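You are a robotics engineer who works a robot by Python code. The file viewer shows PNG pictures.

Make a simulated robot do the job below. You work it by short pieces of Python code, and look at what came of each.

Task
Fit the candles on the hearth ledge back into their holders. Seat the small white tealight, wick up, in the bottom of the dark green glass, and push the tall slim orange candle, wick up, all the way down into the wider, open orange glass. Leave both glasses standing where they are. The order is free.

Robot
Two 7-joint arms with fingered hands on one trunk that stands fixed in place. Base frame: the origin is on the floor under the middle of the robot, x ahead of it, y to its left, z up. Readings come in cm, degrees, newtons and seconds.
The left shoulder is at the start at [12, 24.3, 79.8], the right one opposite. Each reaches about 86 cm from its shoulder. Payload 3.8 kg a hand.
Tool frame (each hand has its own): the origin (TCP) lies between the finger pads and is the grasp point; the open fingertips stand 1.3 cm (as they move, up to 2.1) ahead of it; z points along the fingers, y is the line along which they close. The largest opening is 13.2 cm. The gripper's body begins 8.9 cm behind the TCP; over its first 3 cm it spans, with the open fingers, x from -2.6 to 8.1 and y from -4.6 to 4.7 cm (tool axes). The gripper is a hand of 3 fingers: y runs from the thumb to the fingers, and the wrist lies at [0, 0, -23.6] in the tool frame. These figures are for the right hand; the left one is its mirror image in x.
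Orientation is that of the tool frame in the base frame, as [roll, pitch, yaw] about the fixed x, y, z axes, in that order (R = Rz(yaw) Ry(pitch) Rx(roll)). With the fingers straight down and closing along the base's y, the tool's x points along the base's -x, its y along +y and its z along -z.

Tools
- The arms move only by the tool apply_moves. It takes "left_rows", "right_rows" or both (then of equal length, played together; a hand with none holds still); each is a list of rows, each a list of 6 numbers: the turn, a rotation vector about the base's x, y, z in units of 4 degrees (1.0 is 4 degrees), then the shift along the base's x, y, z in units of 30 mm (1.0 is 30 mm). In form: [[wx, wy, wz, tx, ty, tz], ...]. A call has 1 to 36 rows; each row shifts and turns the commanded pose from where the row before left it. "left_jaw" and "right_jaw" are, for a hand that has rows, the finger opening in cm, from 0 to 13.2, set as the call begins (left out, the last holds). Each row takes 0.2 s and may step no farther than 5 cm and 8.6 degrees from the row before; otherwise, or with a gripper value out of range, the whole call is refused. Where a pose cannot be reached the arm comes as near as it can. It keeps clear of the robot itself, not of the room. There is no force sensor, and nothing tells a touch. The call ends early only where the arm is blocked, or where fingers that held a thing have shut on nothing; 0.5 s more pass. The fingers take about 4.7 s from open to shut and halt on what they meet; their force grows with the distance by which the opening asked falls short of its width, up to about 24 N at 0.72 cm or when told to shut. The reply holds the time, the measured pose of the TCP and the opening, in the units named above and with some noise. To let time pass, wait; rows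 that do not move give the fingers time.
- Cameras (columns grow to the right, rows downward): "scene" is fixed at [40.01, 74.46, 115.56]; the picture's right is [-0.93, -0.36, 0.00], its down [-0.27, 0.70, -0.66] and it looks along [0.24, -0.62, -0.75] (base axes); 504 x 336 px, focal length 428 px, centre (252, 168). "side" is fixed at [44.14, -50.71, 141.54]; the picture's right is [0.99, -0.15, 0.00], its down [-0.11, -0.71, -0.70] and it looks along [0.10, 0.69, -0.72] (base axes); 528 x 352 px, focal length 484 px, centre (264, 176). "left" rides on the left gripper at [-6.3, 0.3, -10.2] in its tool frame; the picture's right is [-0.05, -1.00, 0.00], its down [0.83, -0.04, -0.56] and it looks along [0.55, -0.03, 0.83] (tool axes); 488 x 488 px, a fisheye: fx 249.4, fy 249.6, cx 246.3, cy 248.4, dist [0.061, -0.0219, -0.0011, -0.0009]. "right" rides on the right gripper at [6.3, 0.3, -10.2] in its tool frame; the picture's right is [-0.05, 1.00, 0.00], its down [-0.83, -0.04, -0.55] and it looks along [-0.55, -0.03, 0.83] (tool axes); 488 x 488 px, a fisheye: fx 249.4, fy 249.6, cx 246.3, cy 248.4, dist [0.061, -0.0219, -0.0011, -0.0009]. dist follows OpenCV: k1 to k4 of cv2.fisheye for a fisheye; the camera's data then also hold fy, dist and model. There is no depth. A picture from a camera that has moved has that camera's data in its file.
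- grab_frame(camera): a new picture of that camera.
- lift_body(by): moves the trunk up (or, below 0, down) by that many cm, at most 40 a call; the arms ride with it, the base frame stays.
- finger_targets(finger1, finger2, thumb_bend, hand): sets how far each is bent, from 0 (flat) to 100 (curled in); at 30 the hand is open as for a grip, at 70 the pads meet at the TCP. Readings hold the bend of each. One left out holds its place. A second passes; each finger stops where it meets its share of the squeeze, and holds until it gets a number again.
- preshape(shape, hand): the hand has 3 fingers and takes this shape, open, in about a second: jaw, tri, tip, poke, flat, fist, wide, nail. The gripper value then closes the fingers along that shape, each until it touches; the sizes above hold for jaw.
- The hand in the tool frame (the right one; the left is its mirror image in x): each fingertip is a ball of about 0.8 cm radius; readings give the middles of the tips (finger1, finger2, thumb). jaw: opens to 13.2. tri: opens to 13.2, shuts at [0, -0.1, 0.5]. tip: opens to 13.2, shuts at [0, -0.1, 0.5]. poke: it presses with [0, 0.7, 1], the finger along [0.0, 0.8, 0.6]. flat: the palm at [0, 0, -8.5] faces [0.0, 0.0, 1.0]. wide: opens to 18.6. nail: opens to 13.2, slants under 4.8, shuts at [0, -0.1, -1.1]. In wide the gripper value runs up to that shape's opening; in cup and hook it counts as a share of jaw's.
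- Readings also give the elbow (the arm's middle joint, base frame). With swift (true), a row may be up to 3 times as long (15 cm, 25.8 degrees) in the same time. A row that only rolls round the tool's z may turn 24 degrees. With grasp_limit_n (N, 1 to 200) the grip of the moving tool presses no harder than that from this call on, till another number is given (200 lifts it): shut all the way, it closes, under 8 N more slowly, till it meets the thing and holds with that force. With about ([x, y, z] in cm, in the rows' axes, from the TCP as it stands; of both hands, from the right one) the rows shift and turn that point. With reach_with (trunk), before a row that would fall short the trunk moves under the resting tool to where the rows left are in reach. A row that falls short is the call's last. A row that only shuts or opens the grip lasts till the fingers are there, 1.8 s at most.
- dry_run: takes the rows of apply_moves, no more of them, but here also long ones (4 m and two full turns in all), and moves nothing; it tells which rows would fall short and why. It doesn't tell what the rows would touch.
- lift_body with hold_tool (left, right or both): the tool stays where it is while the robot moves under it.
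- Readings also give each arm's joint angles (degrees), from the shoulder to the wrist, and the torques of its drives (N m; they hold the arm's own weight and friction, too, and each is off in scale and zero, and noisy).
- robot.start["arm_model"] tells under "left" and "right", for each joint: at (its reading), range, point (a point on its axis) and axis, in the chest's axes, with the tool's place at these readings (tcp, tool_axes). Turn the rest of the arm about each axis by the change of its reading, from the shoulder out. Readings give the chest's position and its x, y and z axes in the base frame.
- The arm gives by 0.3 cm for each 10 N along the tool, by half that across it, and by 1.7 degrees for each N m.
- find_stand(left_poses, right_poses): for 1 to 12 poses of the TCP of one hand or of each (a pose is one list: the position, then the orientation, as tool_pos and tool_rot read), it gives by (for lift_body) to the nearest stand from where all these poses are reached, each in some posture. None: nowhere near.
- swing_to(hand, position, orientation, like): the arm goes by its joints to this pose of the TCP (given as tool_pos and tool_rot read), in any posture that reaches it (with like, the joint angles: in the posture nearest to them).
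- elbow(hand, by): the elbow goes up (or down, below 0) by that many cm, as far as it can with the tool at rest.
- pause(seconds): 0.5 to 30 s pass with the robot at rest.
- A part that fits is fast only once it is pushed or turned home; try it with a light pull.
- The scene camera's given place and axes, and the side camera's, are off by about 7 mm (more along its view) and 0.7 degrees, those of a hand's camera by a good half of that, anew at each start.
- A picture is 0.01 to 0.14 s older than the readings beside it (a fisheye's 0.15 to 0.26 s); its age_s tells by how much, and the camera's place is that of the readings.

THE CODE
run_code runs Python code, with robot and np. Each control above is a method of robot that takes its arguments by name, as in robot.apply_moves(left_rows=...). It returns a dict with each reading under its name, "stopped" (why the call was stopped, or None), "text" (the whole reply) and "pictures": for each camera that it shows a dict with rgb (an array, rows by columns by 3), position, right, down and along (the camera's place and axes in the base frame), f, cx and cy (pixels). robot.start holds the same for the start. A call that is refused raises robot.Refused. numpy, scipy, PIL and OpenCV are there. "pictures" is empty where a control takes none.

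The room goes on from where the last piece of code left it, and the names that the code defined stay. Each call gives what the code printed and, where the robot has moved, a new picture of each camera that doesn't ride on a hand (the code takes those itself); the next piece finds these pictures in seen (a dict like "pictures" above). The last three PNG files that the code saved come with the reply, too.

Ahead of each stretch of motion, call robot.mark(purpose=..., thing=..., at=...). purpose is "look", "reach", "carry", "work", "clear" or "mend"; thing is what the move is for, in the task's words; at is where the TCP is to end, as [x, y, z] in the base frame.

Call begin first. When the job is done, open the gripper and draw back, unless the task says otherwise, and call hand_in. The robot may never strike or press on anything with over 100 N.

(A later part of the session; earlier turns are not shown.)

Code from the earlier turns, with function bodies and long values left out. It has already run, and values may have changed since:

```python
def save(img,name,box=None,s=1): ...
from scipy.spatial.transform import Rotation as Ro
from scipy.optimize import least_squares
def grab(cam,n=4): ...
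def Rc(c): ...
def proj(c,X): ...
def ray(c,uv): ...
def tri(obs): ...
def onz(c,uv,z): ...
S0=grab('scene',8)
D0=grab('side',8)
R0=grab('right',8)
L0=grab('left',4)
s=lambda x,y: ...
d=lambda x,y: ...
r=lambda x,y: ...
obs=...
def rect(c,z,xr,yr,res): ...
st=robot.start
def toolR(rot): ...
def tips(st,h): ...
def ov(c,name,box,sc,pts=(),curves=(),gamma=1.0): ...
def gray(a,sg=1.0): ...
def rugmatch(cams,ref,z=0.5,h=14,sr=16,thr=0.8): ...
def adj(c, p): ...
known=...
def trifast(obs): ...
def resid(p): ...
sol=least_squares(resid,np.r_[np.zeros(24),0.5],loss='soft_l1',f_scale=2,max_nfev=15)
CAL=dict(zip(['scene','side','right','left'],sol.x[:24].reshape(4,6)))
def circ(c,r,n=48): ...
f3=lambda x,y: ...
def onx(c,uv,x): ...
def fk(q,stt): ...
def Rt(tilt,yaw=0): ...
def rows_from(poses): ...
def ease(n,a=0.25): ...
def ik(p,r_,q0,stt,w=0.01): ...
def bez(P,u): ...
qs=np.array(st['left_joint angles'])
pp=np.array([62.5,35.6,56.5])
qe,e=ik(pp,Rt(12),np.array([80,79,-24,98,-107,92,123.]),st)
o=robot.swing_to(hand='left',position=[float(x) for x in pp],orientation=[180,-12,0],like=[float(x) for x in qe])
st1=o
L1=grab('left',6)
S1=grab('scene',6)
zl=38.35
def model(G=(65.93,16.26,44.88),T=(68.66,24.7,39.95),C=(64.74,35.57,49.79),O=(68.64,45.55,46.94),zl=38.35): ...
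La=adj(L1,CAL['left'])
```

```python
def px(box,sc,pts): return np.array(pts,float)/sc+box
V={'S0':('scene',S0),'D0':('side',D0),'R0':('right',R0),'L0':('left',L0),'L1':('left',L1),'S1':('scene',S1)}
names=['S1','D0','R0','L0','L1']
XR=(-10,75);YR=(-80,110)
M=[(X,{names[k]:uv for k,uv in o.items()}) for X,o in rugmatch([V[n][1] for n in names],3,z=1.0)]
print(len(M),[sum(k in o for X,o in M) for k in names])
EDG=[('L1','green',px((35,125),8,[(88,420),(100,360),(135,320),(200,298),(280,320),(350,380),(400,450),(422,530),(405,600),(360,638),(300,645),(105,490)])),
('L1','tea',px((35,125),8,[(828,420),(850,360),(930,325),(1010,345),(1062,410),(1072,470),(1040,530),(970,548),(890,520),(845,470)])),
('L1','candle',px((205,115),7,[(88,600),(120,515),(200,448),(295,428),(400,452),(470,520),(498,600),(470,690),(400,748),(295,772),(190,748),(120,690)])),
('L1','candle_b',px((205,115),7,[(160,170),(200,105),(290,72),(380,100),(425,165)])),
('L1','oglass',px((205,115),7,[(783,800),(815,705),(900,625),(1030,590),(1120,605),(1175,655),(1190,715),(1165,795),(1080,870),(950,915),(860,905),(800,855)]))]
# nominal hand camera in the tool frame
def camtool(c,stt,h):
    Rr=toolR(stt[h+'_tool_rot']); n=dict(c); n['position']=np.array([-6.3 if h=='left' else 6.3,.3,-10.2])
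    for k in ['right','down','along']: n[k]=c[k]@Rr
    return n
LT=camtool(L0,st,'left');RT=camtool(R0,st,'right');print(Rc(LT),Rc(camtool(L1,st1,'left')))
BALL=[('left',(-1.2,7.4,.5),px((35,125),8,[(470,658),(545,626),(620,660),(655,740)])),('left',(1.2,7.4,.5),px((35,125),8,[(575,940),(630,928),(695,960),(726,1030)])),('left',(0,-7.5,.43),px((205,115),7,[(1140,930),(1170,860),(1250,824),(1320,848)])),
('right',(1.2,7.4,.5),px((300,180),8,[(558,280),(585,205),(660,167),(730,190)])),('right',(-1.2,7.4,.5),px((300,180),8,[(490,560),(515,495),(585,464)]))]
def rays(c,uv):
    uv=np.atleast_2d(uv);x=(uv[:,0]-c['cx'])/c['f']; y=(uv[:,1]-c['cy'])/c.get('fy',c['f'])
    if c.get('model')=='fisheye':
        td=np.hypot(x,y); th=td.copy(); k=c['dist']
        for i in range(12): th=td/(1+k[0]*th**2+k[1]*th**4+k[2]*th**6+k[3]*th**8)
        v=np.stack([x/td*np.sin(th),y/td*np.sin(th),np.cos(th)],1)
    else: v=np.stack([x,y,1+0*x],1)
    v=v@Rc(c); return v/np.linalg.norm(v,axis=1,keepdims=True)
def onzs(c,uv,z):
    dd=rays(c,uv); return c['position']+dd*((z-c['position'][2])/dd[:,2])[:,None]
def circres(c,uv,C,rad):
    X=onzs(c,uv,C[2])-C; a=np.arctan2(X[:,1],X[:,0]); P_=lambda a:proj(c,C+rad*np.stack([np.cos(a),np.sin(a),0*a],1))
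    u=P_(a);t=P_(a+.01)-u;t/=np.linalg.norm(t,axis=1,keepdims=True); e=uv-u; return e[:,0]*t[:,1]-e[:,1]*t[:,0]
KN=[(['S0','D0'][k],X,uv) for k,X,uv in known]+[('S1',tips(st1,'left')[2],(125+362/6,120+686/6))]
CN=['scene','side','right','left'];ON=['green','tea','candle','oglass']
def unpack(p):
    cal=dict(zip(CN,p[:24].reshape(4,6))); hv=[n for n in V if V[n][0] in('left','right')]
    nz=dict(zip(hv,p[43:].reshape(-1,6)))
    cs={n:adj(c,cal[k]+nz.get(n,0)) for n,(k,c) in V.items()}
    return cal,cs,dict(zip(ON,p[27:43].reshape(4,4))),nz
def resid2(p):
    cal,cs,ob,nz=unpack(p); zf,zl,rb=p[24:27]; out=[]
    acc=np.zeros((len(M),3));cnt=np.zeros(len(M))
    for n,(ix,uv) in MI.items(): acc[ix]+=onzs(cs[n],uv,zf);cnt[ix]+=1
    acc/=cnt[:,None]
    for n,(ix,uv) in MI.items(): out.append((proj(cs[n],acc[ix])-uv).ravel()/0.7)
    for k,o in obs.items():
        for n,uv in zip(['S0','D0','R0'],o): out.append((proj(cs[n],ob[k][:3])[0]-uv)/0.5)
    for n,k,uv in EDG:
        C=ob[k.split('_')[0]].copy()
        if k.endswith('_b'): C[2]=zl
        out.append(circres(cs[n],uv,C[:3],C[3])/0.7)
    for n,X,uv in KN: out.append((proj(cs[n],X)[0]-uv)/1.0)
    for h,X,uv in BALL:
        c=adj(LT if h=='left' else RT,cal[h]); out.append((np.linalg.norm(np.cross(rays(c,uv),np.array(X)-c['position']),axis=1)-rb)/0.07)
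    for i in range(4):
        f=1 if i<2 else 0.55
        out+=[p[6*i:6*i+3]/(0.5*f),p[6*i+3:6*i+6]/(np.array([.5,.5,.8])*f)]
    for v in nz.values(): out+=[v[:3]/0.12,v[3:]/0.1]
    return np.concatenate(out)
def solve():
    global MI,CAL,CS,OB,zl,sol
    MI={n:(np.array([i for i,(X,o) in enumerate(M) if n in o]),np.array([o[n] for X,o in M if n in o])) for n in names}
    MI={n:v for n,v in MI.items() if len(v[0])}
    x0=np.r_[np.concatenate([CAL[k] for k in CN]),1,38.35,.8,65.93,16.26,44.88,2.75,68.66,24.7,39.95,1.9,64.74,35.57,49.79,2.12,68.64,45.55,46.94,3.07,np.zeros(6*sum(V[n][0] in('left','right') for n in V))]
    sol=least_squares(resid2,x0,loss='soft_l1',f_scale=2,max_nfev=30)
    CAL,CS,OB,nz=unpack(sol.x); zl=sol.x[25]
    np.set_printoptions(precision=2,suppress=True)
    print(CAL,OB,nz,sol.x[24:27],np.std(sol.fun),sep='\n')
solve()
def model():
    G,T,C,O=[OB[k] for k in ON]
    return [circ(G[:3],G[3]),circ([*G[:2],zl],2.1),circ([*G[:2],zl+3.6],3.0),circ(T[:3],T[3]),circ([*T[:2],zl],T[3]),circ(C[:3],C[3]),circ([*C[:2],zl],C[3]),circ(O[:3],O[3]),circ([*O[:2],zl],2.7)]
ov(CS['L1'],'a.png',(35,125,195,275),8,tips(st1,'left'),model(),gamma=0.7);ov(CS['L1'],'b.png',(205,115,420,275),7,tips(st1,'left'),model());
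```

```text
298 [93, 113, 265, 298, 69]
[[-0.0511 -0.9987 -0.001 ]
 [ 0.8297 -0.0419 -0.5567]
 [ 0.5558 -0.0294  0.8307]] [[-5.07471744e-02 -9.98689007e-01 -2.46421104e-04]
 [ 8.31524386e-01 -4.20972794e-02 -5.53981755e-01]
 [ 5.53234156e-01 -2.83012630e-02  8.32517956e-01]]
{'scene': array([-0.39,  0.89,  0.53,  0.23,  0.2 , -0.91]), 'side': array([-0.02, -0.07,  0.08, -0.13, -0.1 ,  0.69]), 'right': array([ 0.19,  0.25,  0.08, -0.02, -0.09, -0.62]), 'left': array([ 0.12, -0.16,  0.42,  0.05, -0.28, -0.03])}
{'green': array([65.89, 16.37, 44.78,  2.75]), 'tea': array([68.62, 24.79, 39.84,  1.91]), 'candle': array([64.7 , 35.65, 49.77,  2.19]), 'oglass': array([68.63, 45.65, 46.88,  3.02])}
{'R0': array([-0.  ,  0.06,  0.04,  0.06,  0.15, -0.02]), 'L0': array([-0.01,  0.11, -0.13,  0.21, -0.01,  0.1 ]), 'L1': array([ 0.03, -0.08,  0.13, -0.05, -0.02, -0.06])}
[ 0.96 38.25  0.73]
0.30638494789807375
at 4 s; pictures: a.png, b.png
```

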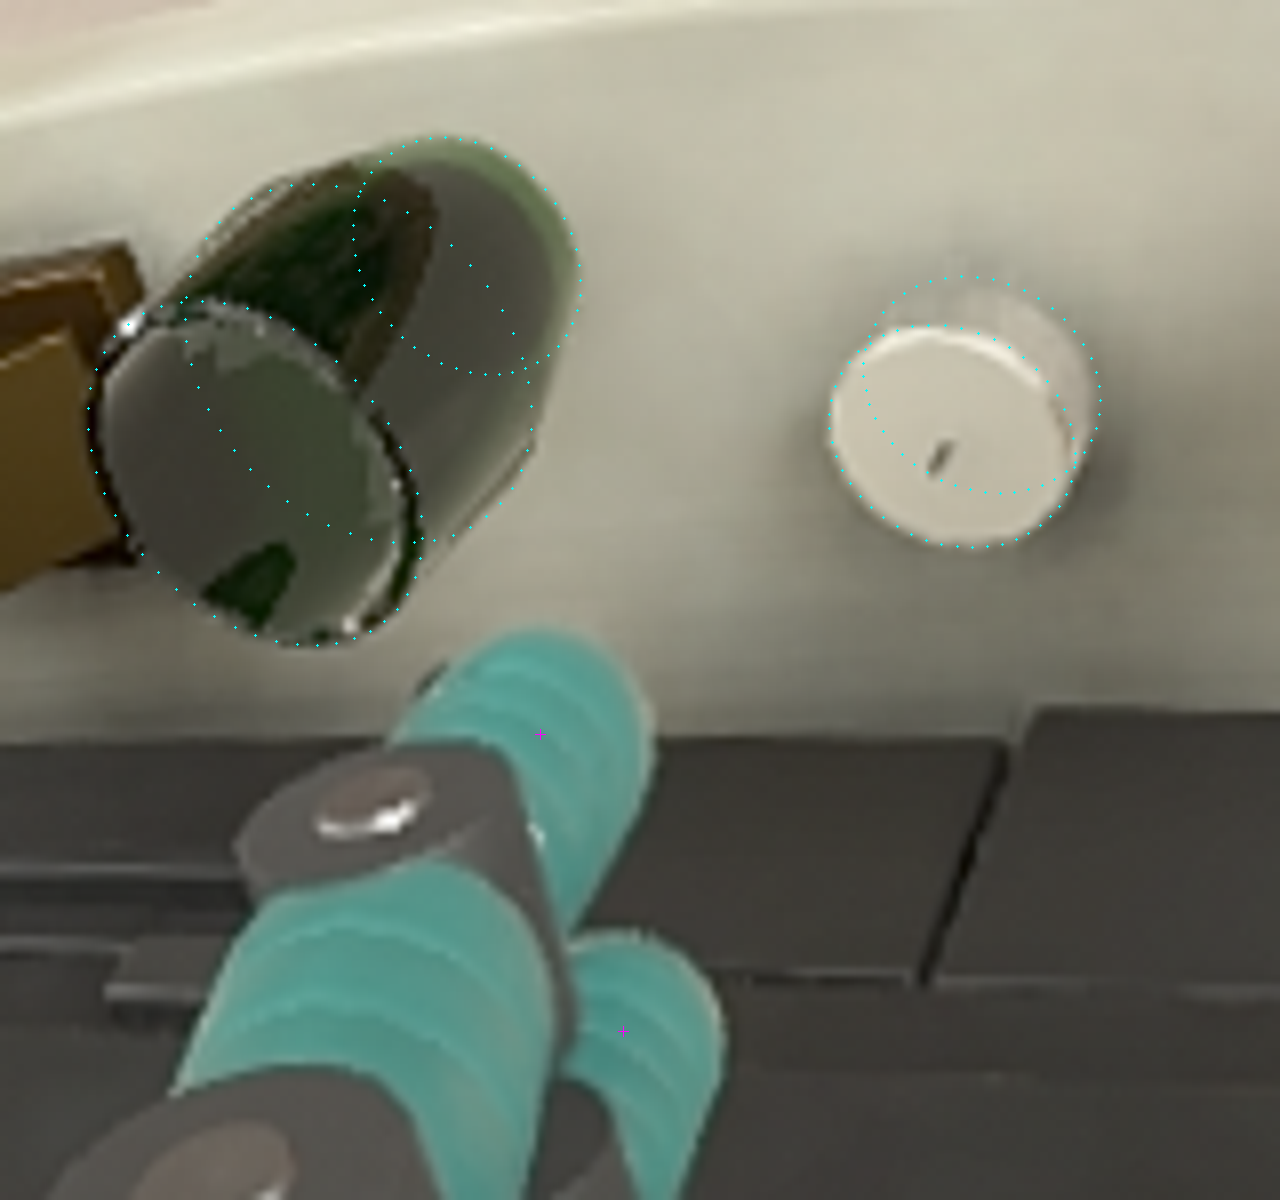

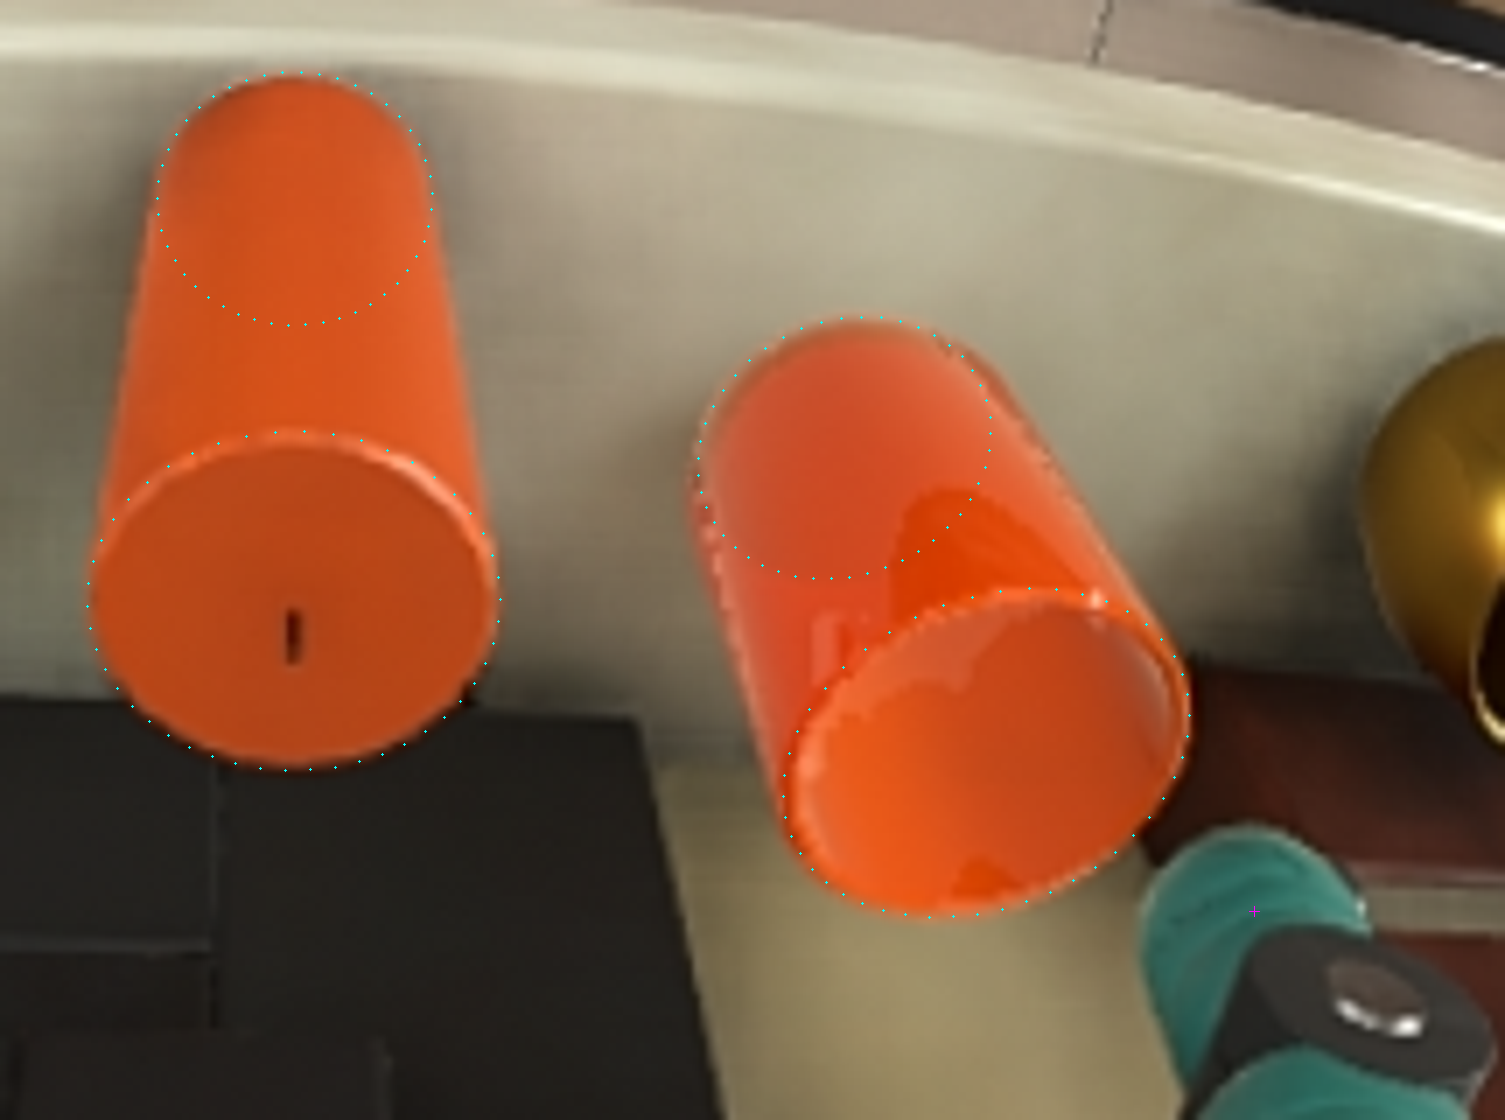

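```python
CMD=[pp.copy(),Rt(12)]
def brief(o):
    print({k:o[k] for k in ['stopped','clock','left_tool_pos','left_tool_rot','left_finger_gap','left_bend','left_fingertips','left_joint angles','left_joint torques','left_elbow','chest position']})
def go(poses,**kw):
    global CMD
    o=robot.apply_moves(left_rows=rows_from([tuple(CMD)]+list(poses)),**kw); CMD=[np.array(poses[-1][0],float),poses[-1][1]]; brief(o); return o
def line(p,n,r_=None,via=(),a=0.3):
    r_=r_ or CMD[1]; rv=(r_*CMD[1].inv()).as_rotvec()
    return [(bez([CMD[0],*via,p],u),Ro.from_rotvec(rv*u)*CMD[1]) for u in ease(n,a)[1:]]
g=np.array([64.70,35.72,48.25])-Rt(12).apply([0,0,0.8])
robot.mark(purpose='reach',thing='tall slim orange candle',at=[float(x) for x in g])
st2=go(line(g,10,via=[g+[-0.3,0,4]]),left_jaw=6.0)
L2=grab('left',4);S2=grab('scene',4)
ov(adj(L2,CAL['left']),'a.png',(0,100,488,400),3,tips(st2,'left'),model());ov(adj(S2,CAL['scene']),'b.png',(125,120,275,310),5,tips(st2,'left'),model());
print(tips(st2,'left'))
```

```text
{'stopped': None, 'clock': 6.4, 'left_tool_pos': [64.58, 35.83, 49.02], 'left_tool_rot': [-179.8, -11.9, 0.1], 'left_finger_gap': 5.98, 'left_bend': [52.0, 52.0, 52.0], 'left_fingertips': [[-1.22, 3.8, 0.6], [1.11, 3.79, 0.45], [-0.04, -3.86, 0.45]], 'left_joint angles': [77.8, 71.3, -28.6, 90.9, -114.2, 85.2, 120.9], 'left_joint torques': [12.36, 12.28, 7.36, 2.27, 0.11, -0.18, -0.05], 'left_elbow': [32.73, 48.24, 70.13], 'chest position': [10.08, -0.06, 81.56]}
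[[63.52 32.03 48.17]
 [65.77 32.04 48.8 ]
 [64.62 39.69 48.58]]
at 6 s; pictures: scene, side, a.png, b.png
```

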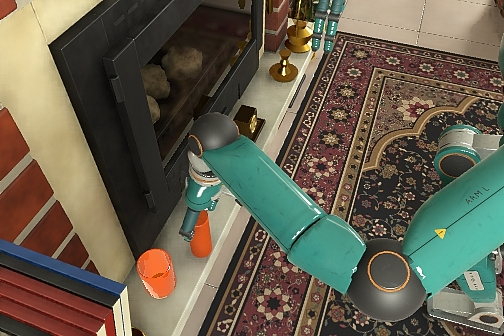

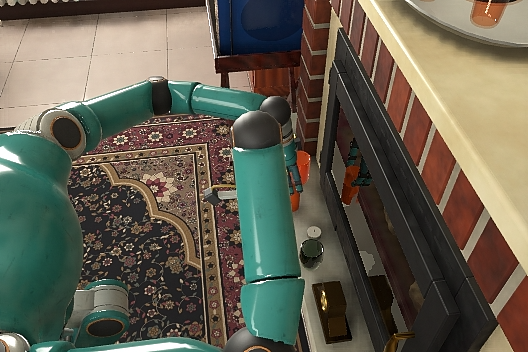

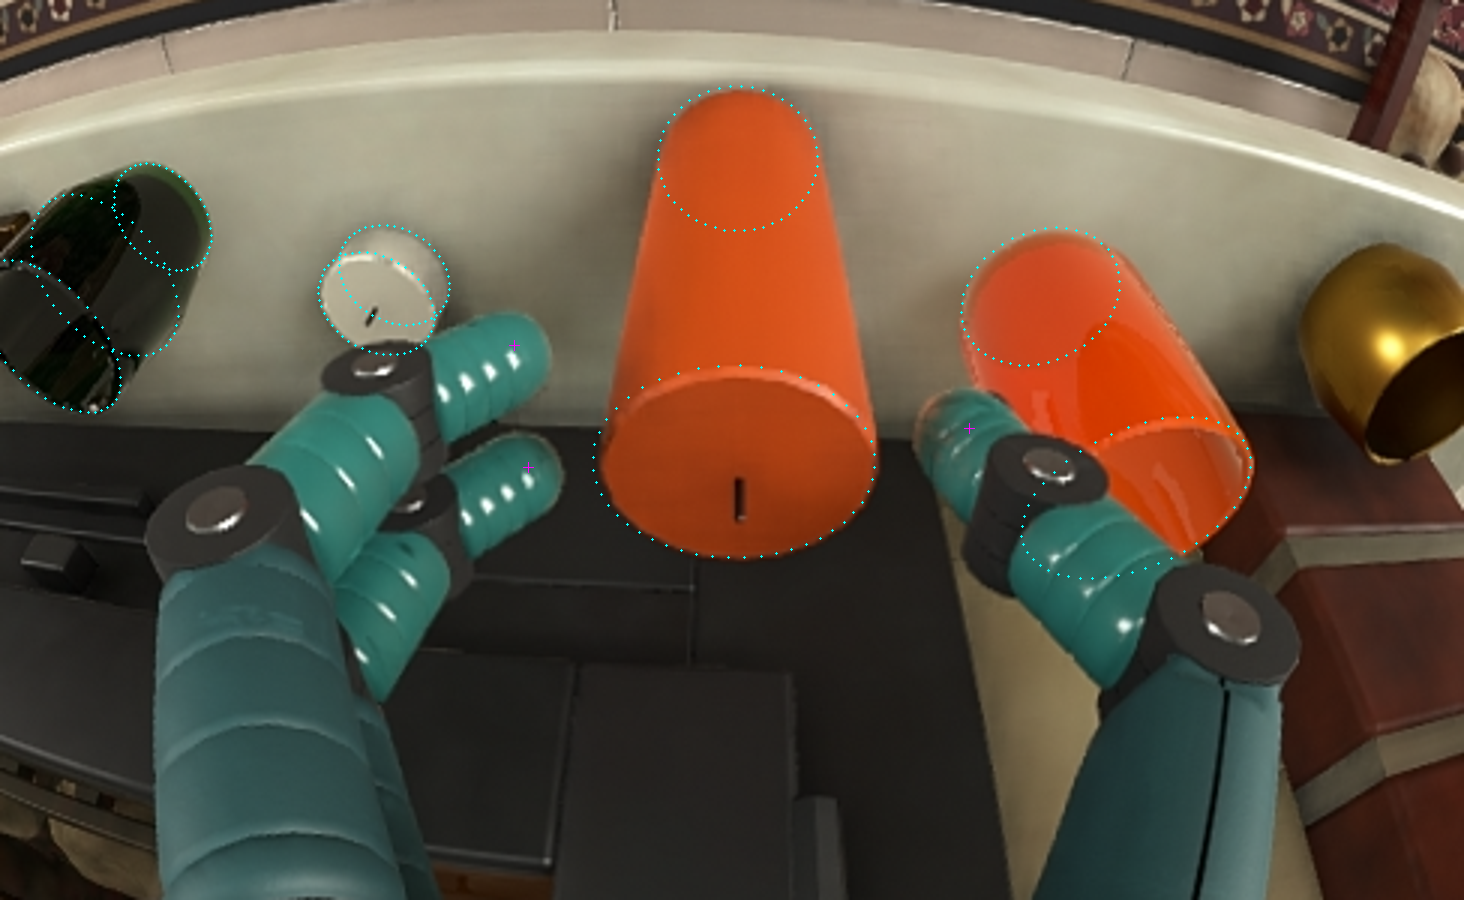

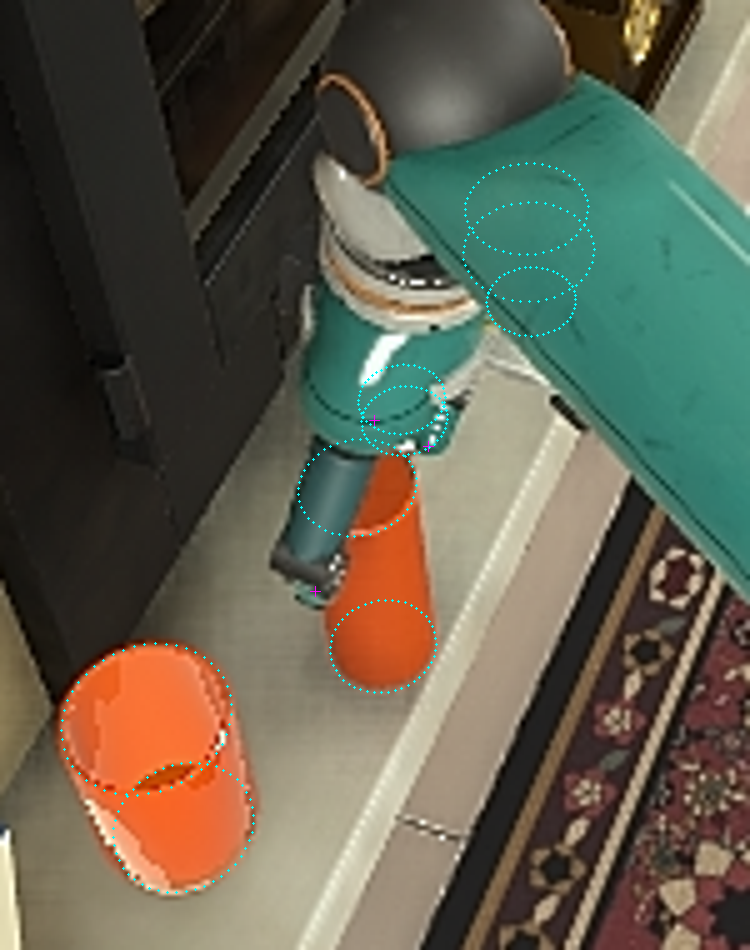

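```python
st3=go([tuple(CMD)],left_jaw=0,grasp_limit_n=16)
L3=grab('left',4);S3=grab('scene',4)
ov(adj(L3,CAL['left']),'a.png',(0,100,488,400),3,tips(st3,'left'),model())
print(tips(st3,'left'))
```

```text
{'stopped': None, 'clock': 8.1, 'left_tool_pos': [64.57, 35.84, 49.01], 'left_tool_rot': [-179.8, -11.9, 0.1], 'left_finger_gap': 3.62, 'left_bend': [59.0, 58.0, 59.0], 'left_fingertips': [[-1.18, 2.6, 0.46], [1.19, 2.74, 0.61], [0.04, -2.64, 0.44]], 'left_joint angles': [77.8, 71.3, -28.5, 90.9, -114.2, 85.2, 120.9], 'left_joint torques': [12.39, 11.34, 7.32, 1.81, 0.0, -0.21, -0.12], 'left_elbow': [32.73, 48.24, 70.13], 'chest position': [10.08, -0.06, 81.56]}
[[63.52 33.24 48.31]
 [65.87 33.1  48.65]
 [64.69 38.48 48.6 ]]
at 8 s; pictures: scene, side, a.png
```

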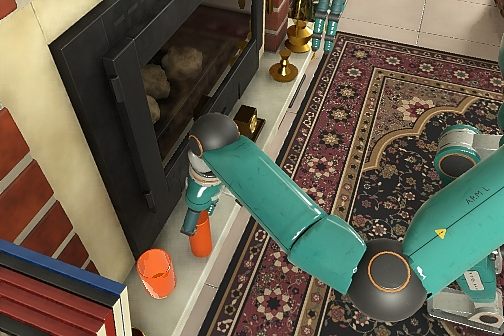

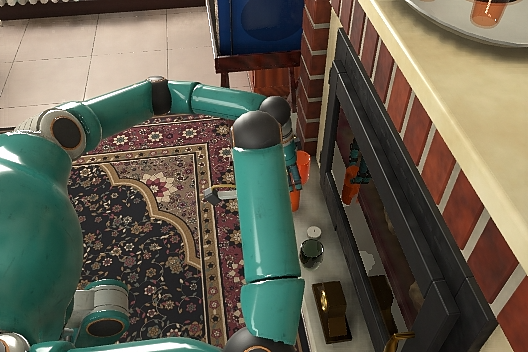

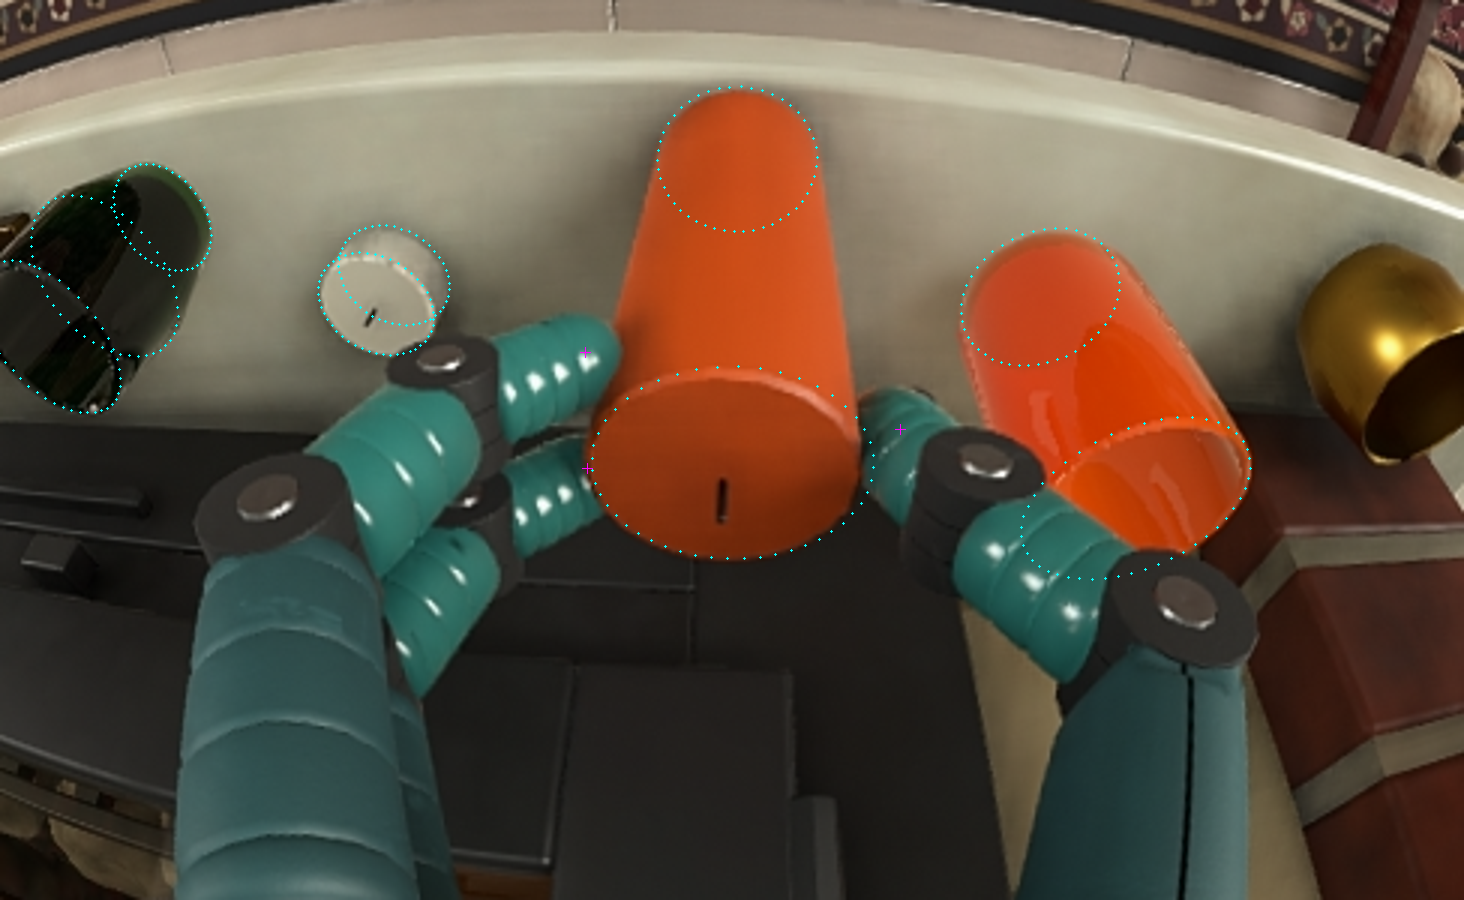

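```python
over=g+[3.93,10.1,9.9]
robot.mark(purpose='carry',thing='tall slim orange candle',at=[float(x) for x in g+[3.93,10.1,0.6]])
ps=line(over,15,via=[g+[0,0,8],g+[0,0,12],over+[-0.5,-1.3,1.5]])
print(np.array([p-g for p,_ in ps]))
assert all((np.hypot(*(p-over)[:2])>6.2) or (p[2]-g[2]>9.6) for p,_ in ps)
st4=go(ps)
L4=grab('left',4);S4=grab('scene',4);D4=grab('side',4);R4=grab('right',4)
dd=np.array(st4['left_tool_pos'])-st3['left_tool_pos']; C=OB['candle']
cur=model()[-2:]+[circ(C[:3]+dd,C[3]),circ(np.r_[C[:2],zl]+dd,C[3])]
ov(adj(L4,CAL['left']),'a.png',(130,70,370,320),5,tips(st4,'left'),cur)
a=ov(adj(S4,CAL['scene']),None,(110,190,210,310),6,tips(st4,'left'),cur);b=ov(adj(D4,CAL['side']),None,(275,100,335,190),8,tips(st4,'left'),cur);c=ov(adj(R4,CAL['right']),None,(400,200,488,290),8,tips(st4,'left'),cur)
save(np.hstack([a,b,c]),'b.png')
```

```text
[[ 0.    0.    0.33]
 [ 0.    0.    1.3 ]
 [ 0.01  0.03  2.81]
 [ 0.06  0.15  4.7 ]
 [ 0.2   0.52  6.74]
 [ 0.47  1.2   8.34]
 [ 0.86  2.21  9.53]
 [ 1.37  3.52 10.32]
 [ 1.97  5.05 10.75]
 [ 2.6   6.68 10.86]
 [ 3.21  8.24 10.69]
 [ 3.6   9.26 10.41]
 [ 3.82  9.81 10.14]
 [ 3.91 10.04  9.96]
 [ 3.93 10.1   9.9 ]]
{'stopped': None, 'clock': 11.3, 'left_tool_pos': [68.5, 45.92, 59.01], 'left_tool_rot': [-179.8, -11.9, 0.1], 'left_finger_gap': 3.62, 'left_bend': [59.0, 58.0, 59.0], 'left_fingertips': [[-1.18, 2.6, 0.46], [1.19, 2.74, 0.61], [0.04, -2.64, 0.44]], 'left_joint angles': [90.3, 76.2, -26.1, 70.9, -108.3, 92.5, 100.9], 'left_joint torques': [14.5, 12.46, 7.2, 2.19, 0.07, -0.31, -0.13], 'left_elbow': [34.68, 48.28, 75.4], 'chest position': [10.09, -0.05, 81.56]}
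at 11 s; pictures: scene, side, a.png, b.png
```

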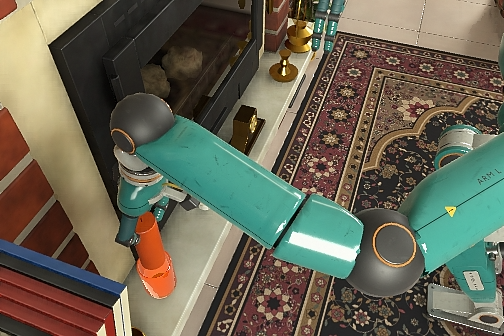

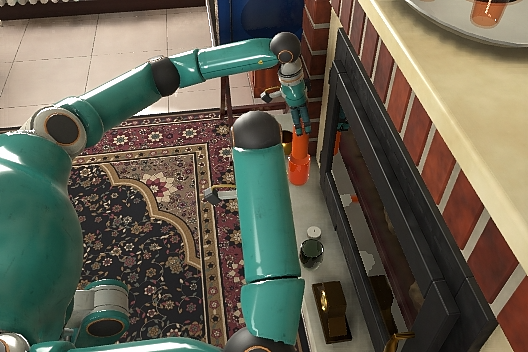

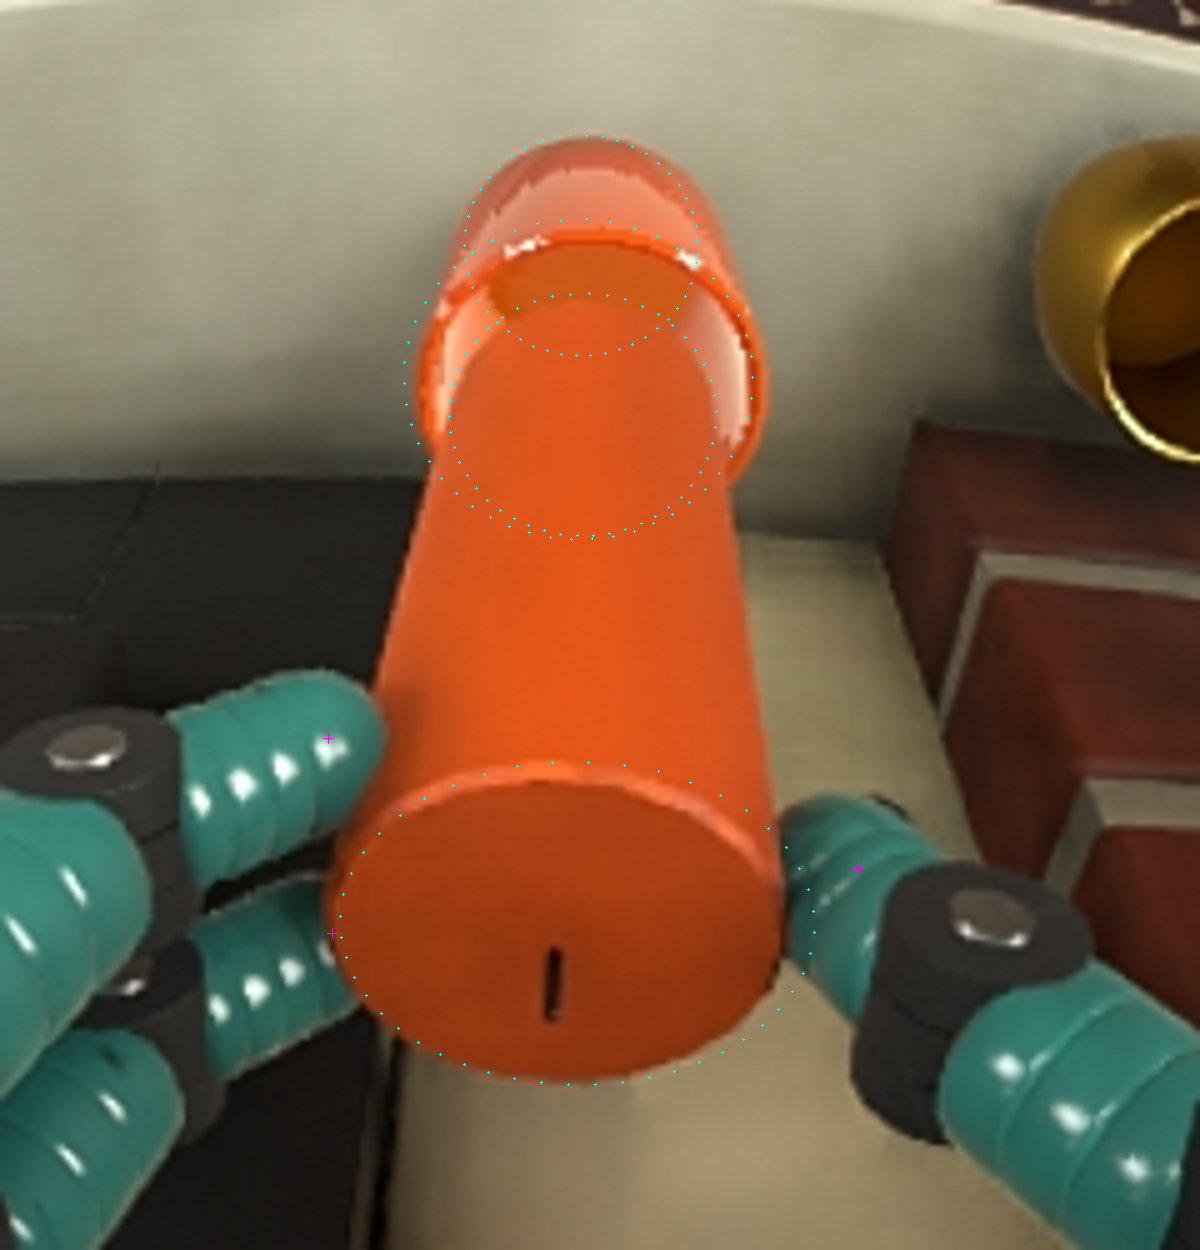

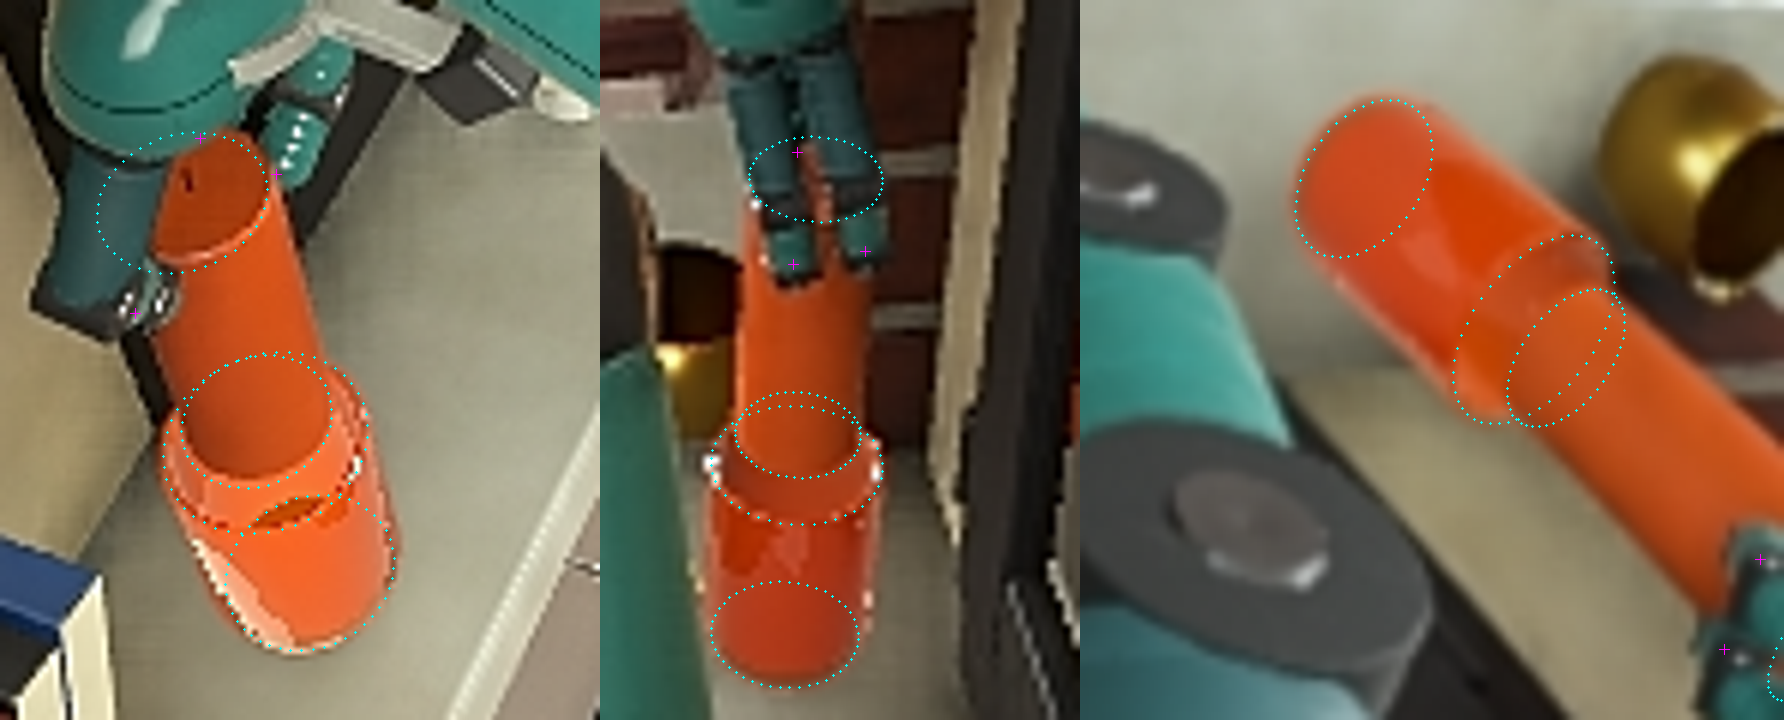

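```python
seat=g+[3.97,10.3,0.1]
robot.mark(purpose='work',thing='tall slim orange candle',at=[float(x) for x in seat])
zs=[9.6,9.0,8.1,6.9,5.6,4.3,3.1,2.1,1.4,0.9,0.55,0.3,0.1]
ps=[(np.r_[seat[:2] if i else (seat[:2]+over[:2])/2,g[2]+z],Rt(12)) for i,z in enumerate(zs)]
st5=go(ps)
L5=grab('left',4);S5=grab('scene',4);D5=grab('side',4);R5=grab('right',4)
dd=np.array(st5['left_tool_pos'])-st3['left_tool_pos'];print(dd,CMD[0])
cur=model()[-2:]+[circ(C[:3]+dd,C[3])]
ov(adj(L5,CAL['left']),'a.png',(130,70,370,320),5,tips(st5,'left'),cur)
a=ov(adj(S5,CAL['scene']),None,(110,190,210,310),6,tips(st5,'left'),cur);b=ov(adj(D5,CAL['side']),None,(275,100,335,190),8,tips(st5,'left'),cur);c=ov(adj(R5,CAL['right']),None,(400,200,488,290),8,tips(st5,'left'),cur)
save(np.hstack([a,b,c]),'b.png')
```

```text
{'stopped': None, 'clock': 14.2, 'left_tool_pos': [68.52, 46.13, 49.38], 'left_tool_rot': [-179.8, -12.1, 0.1], 'left_finger_gap': 3.63, 'left_bend': [59.0, 58.0, 59.0], 'left_fingertips': [[-1.18, 2.6, 0.46], [1.19, 2.74, 0.61], [0.04, -2.64, 0.44]], 'left_joint angles': [82.4, 71.8, -27.8, 68.0, -110.9, 81.5, 99.8], 'left_joint torques': [12.47, 11.28, 5.53, 1.63, 0.3, -0.1, -0.15], 'left_elbow': [33.75, 48.07, 71.51], 'chest position': [10.06, -0.07, 81.57]}
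[ 3.95 10.29  0.37] [68.5  46.02 49.13]
at 14 s; pictures: scene, side, a.png, b.png
```

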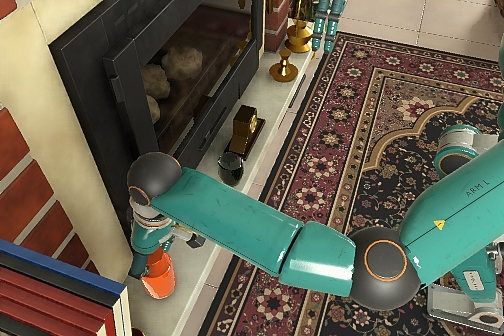

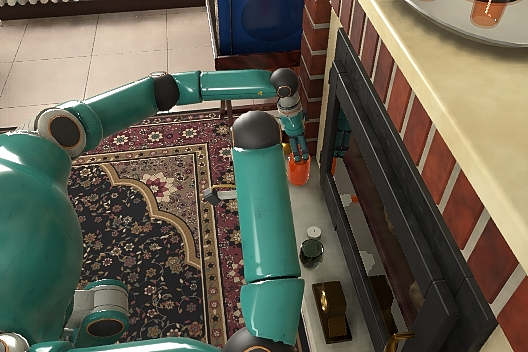

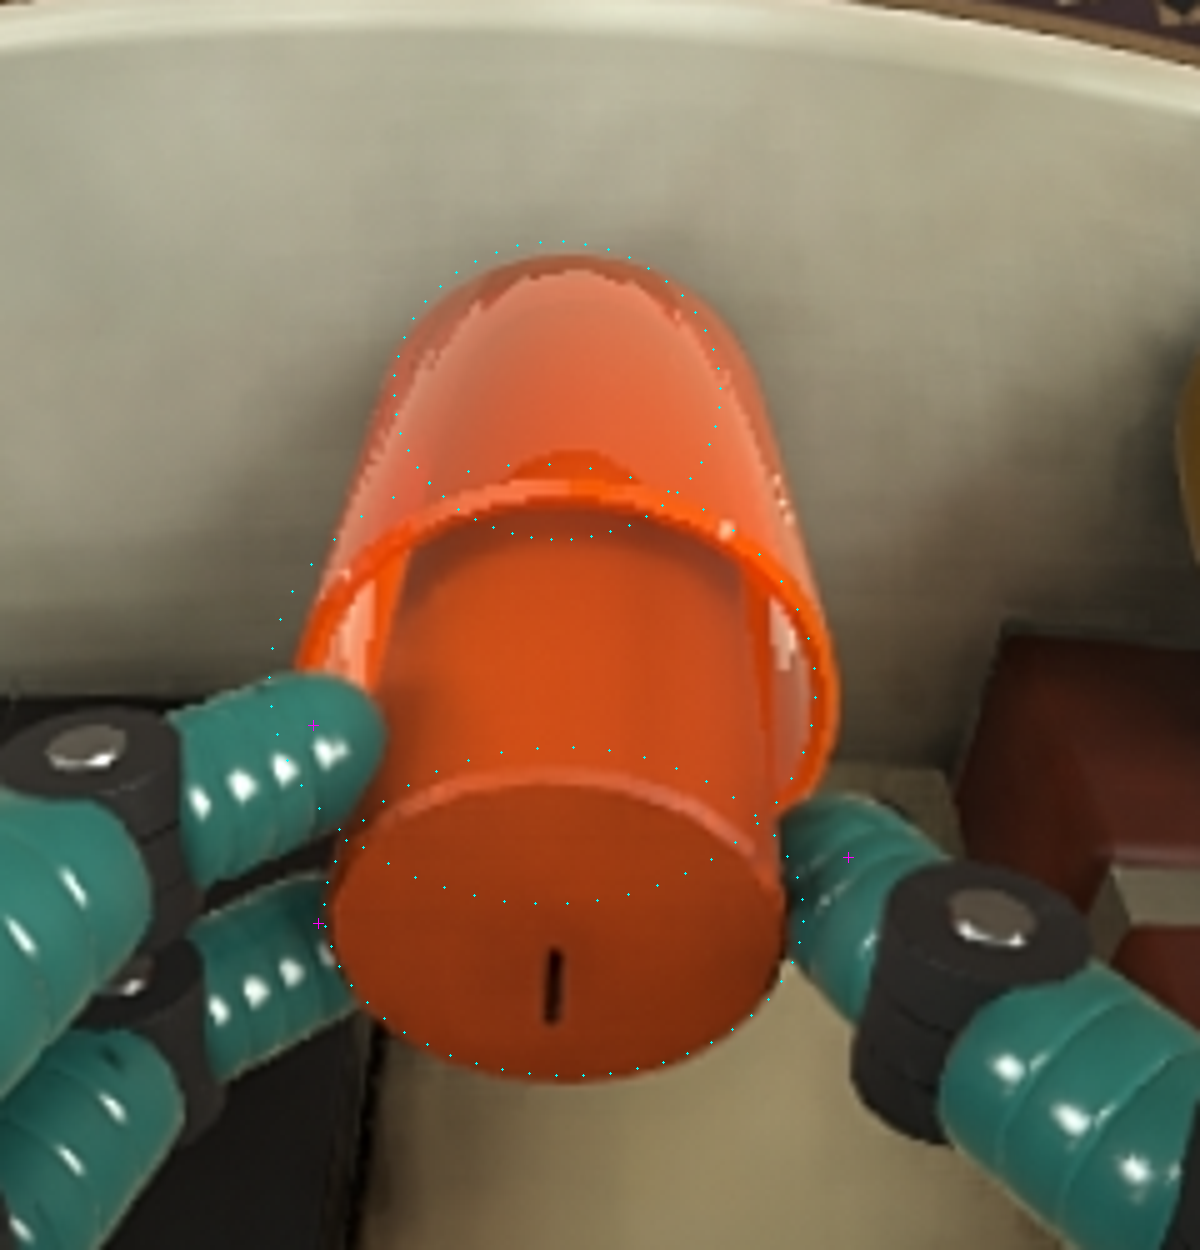

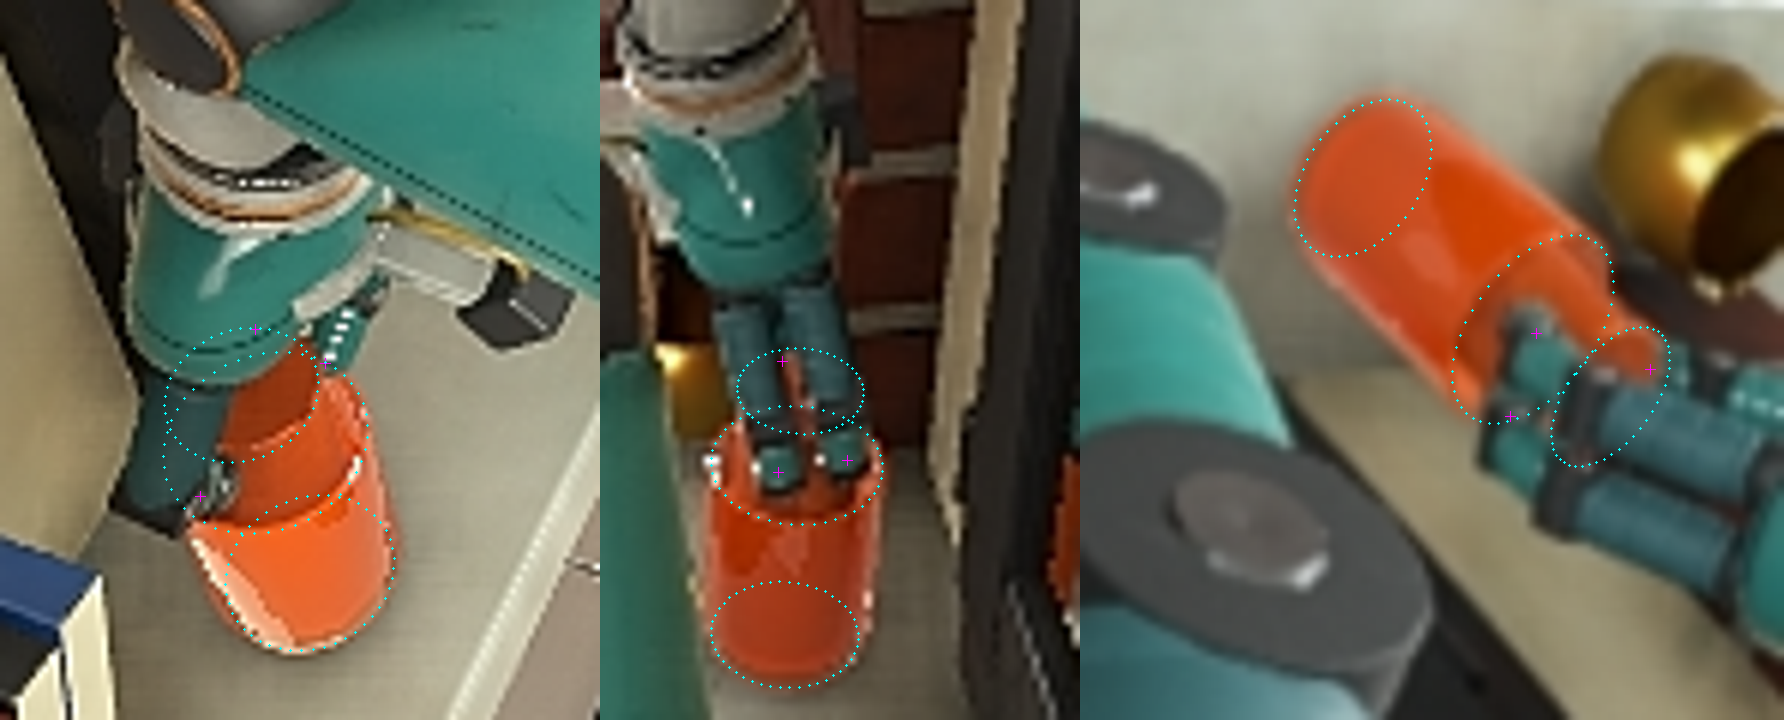

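```python
robot.mark(purpose='work',thing='tall slim orange candle',at=[float(x) for x in seat+[0,0,-0.25]])
st6=go([(seat+[0,0,-0.13],Rt(12)),(seat+[0,0,-0.25],Rt(12))])
L6=grab('left',4)
save(np.hstack([L5['rgb'][70:320,130:370],L6['rgb'][70:320,130:370]]),'a.png',None,3.5)
```

```text
{'stopped': None, 'clock': 14.7, 'left_tool_pos': [68.55, 46.14, 49.34], 'left_tool_rot': [-179.7, -12.1, 0.1], 'left_finger_gap': 3.63, 'left_bend': [59.0, 58.0, 59.0], 'left_fingertips': [[-1.18, 2.6, 0.46], [1.19, 2.74, 0.61], [0.04, -2.64, 0.44]], 'left_joint angles': [82.3, 71.8, -27.8, 68.0, -110.9, 81.3, 99.7], 'left_joint torques': [11.24, 9.84, 4.5, 1.56, 0.44, -0.05, -0.15], 'left_elbow': [33.91, 47.81, 71.83], 'chest position': [10.04, -0.08, 81.57]}
at 15 s; pictures: scene, side, a.png
```

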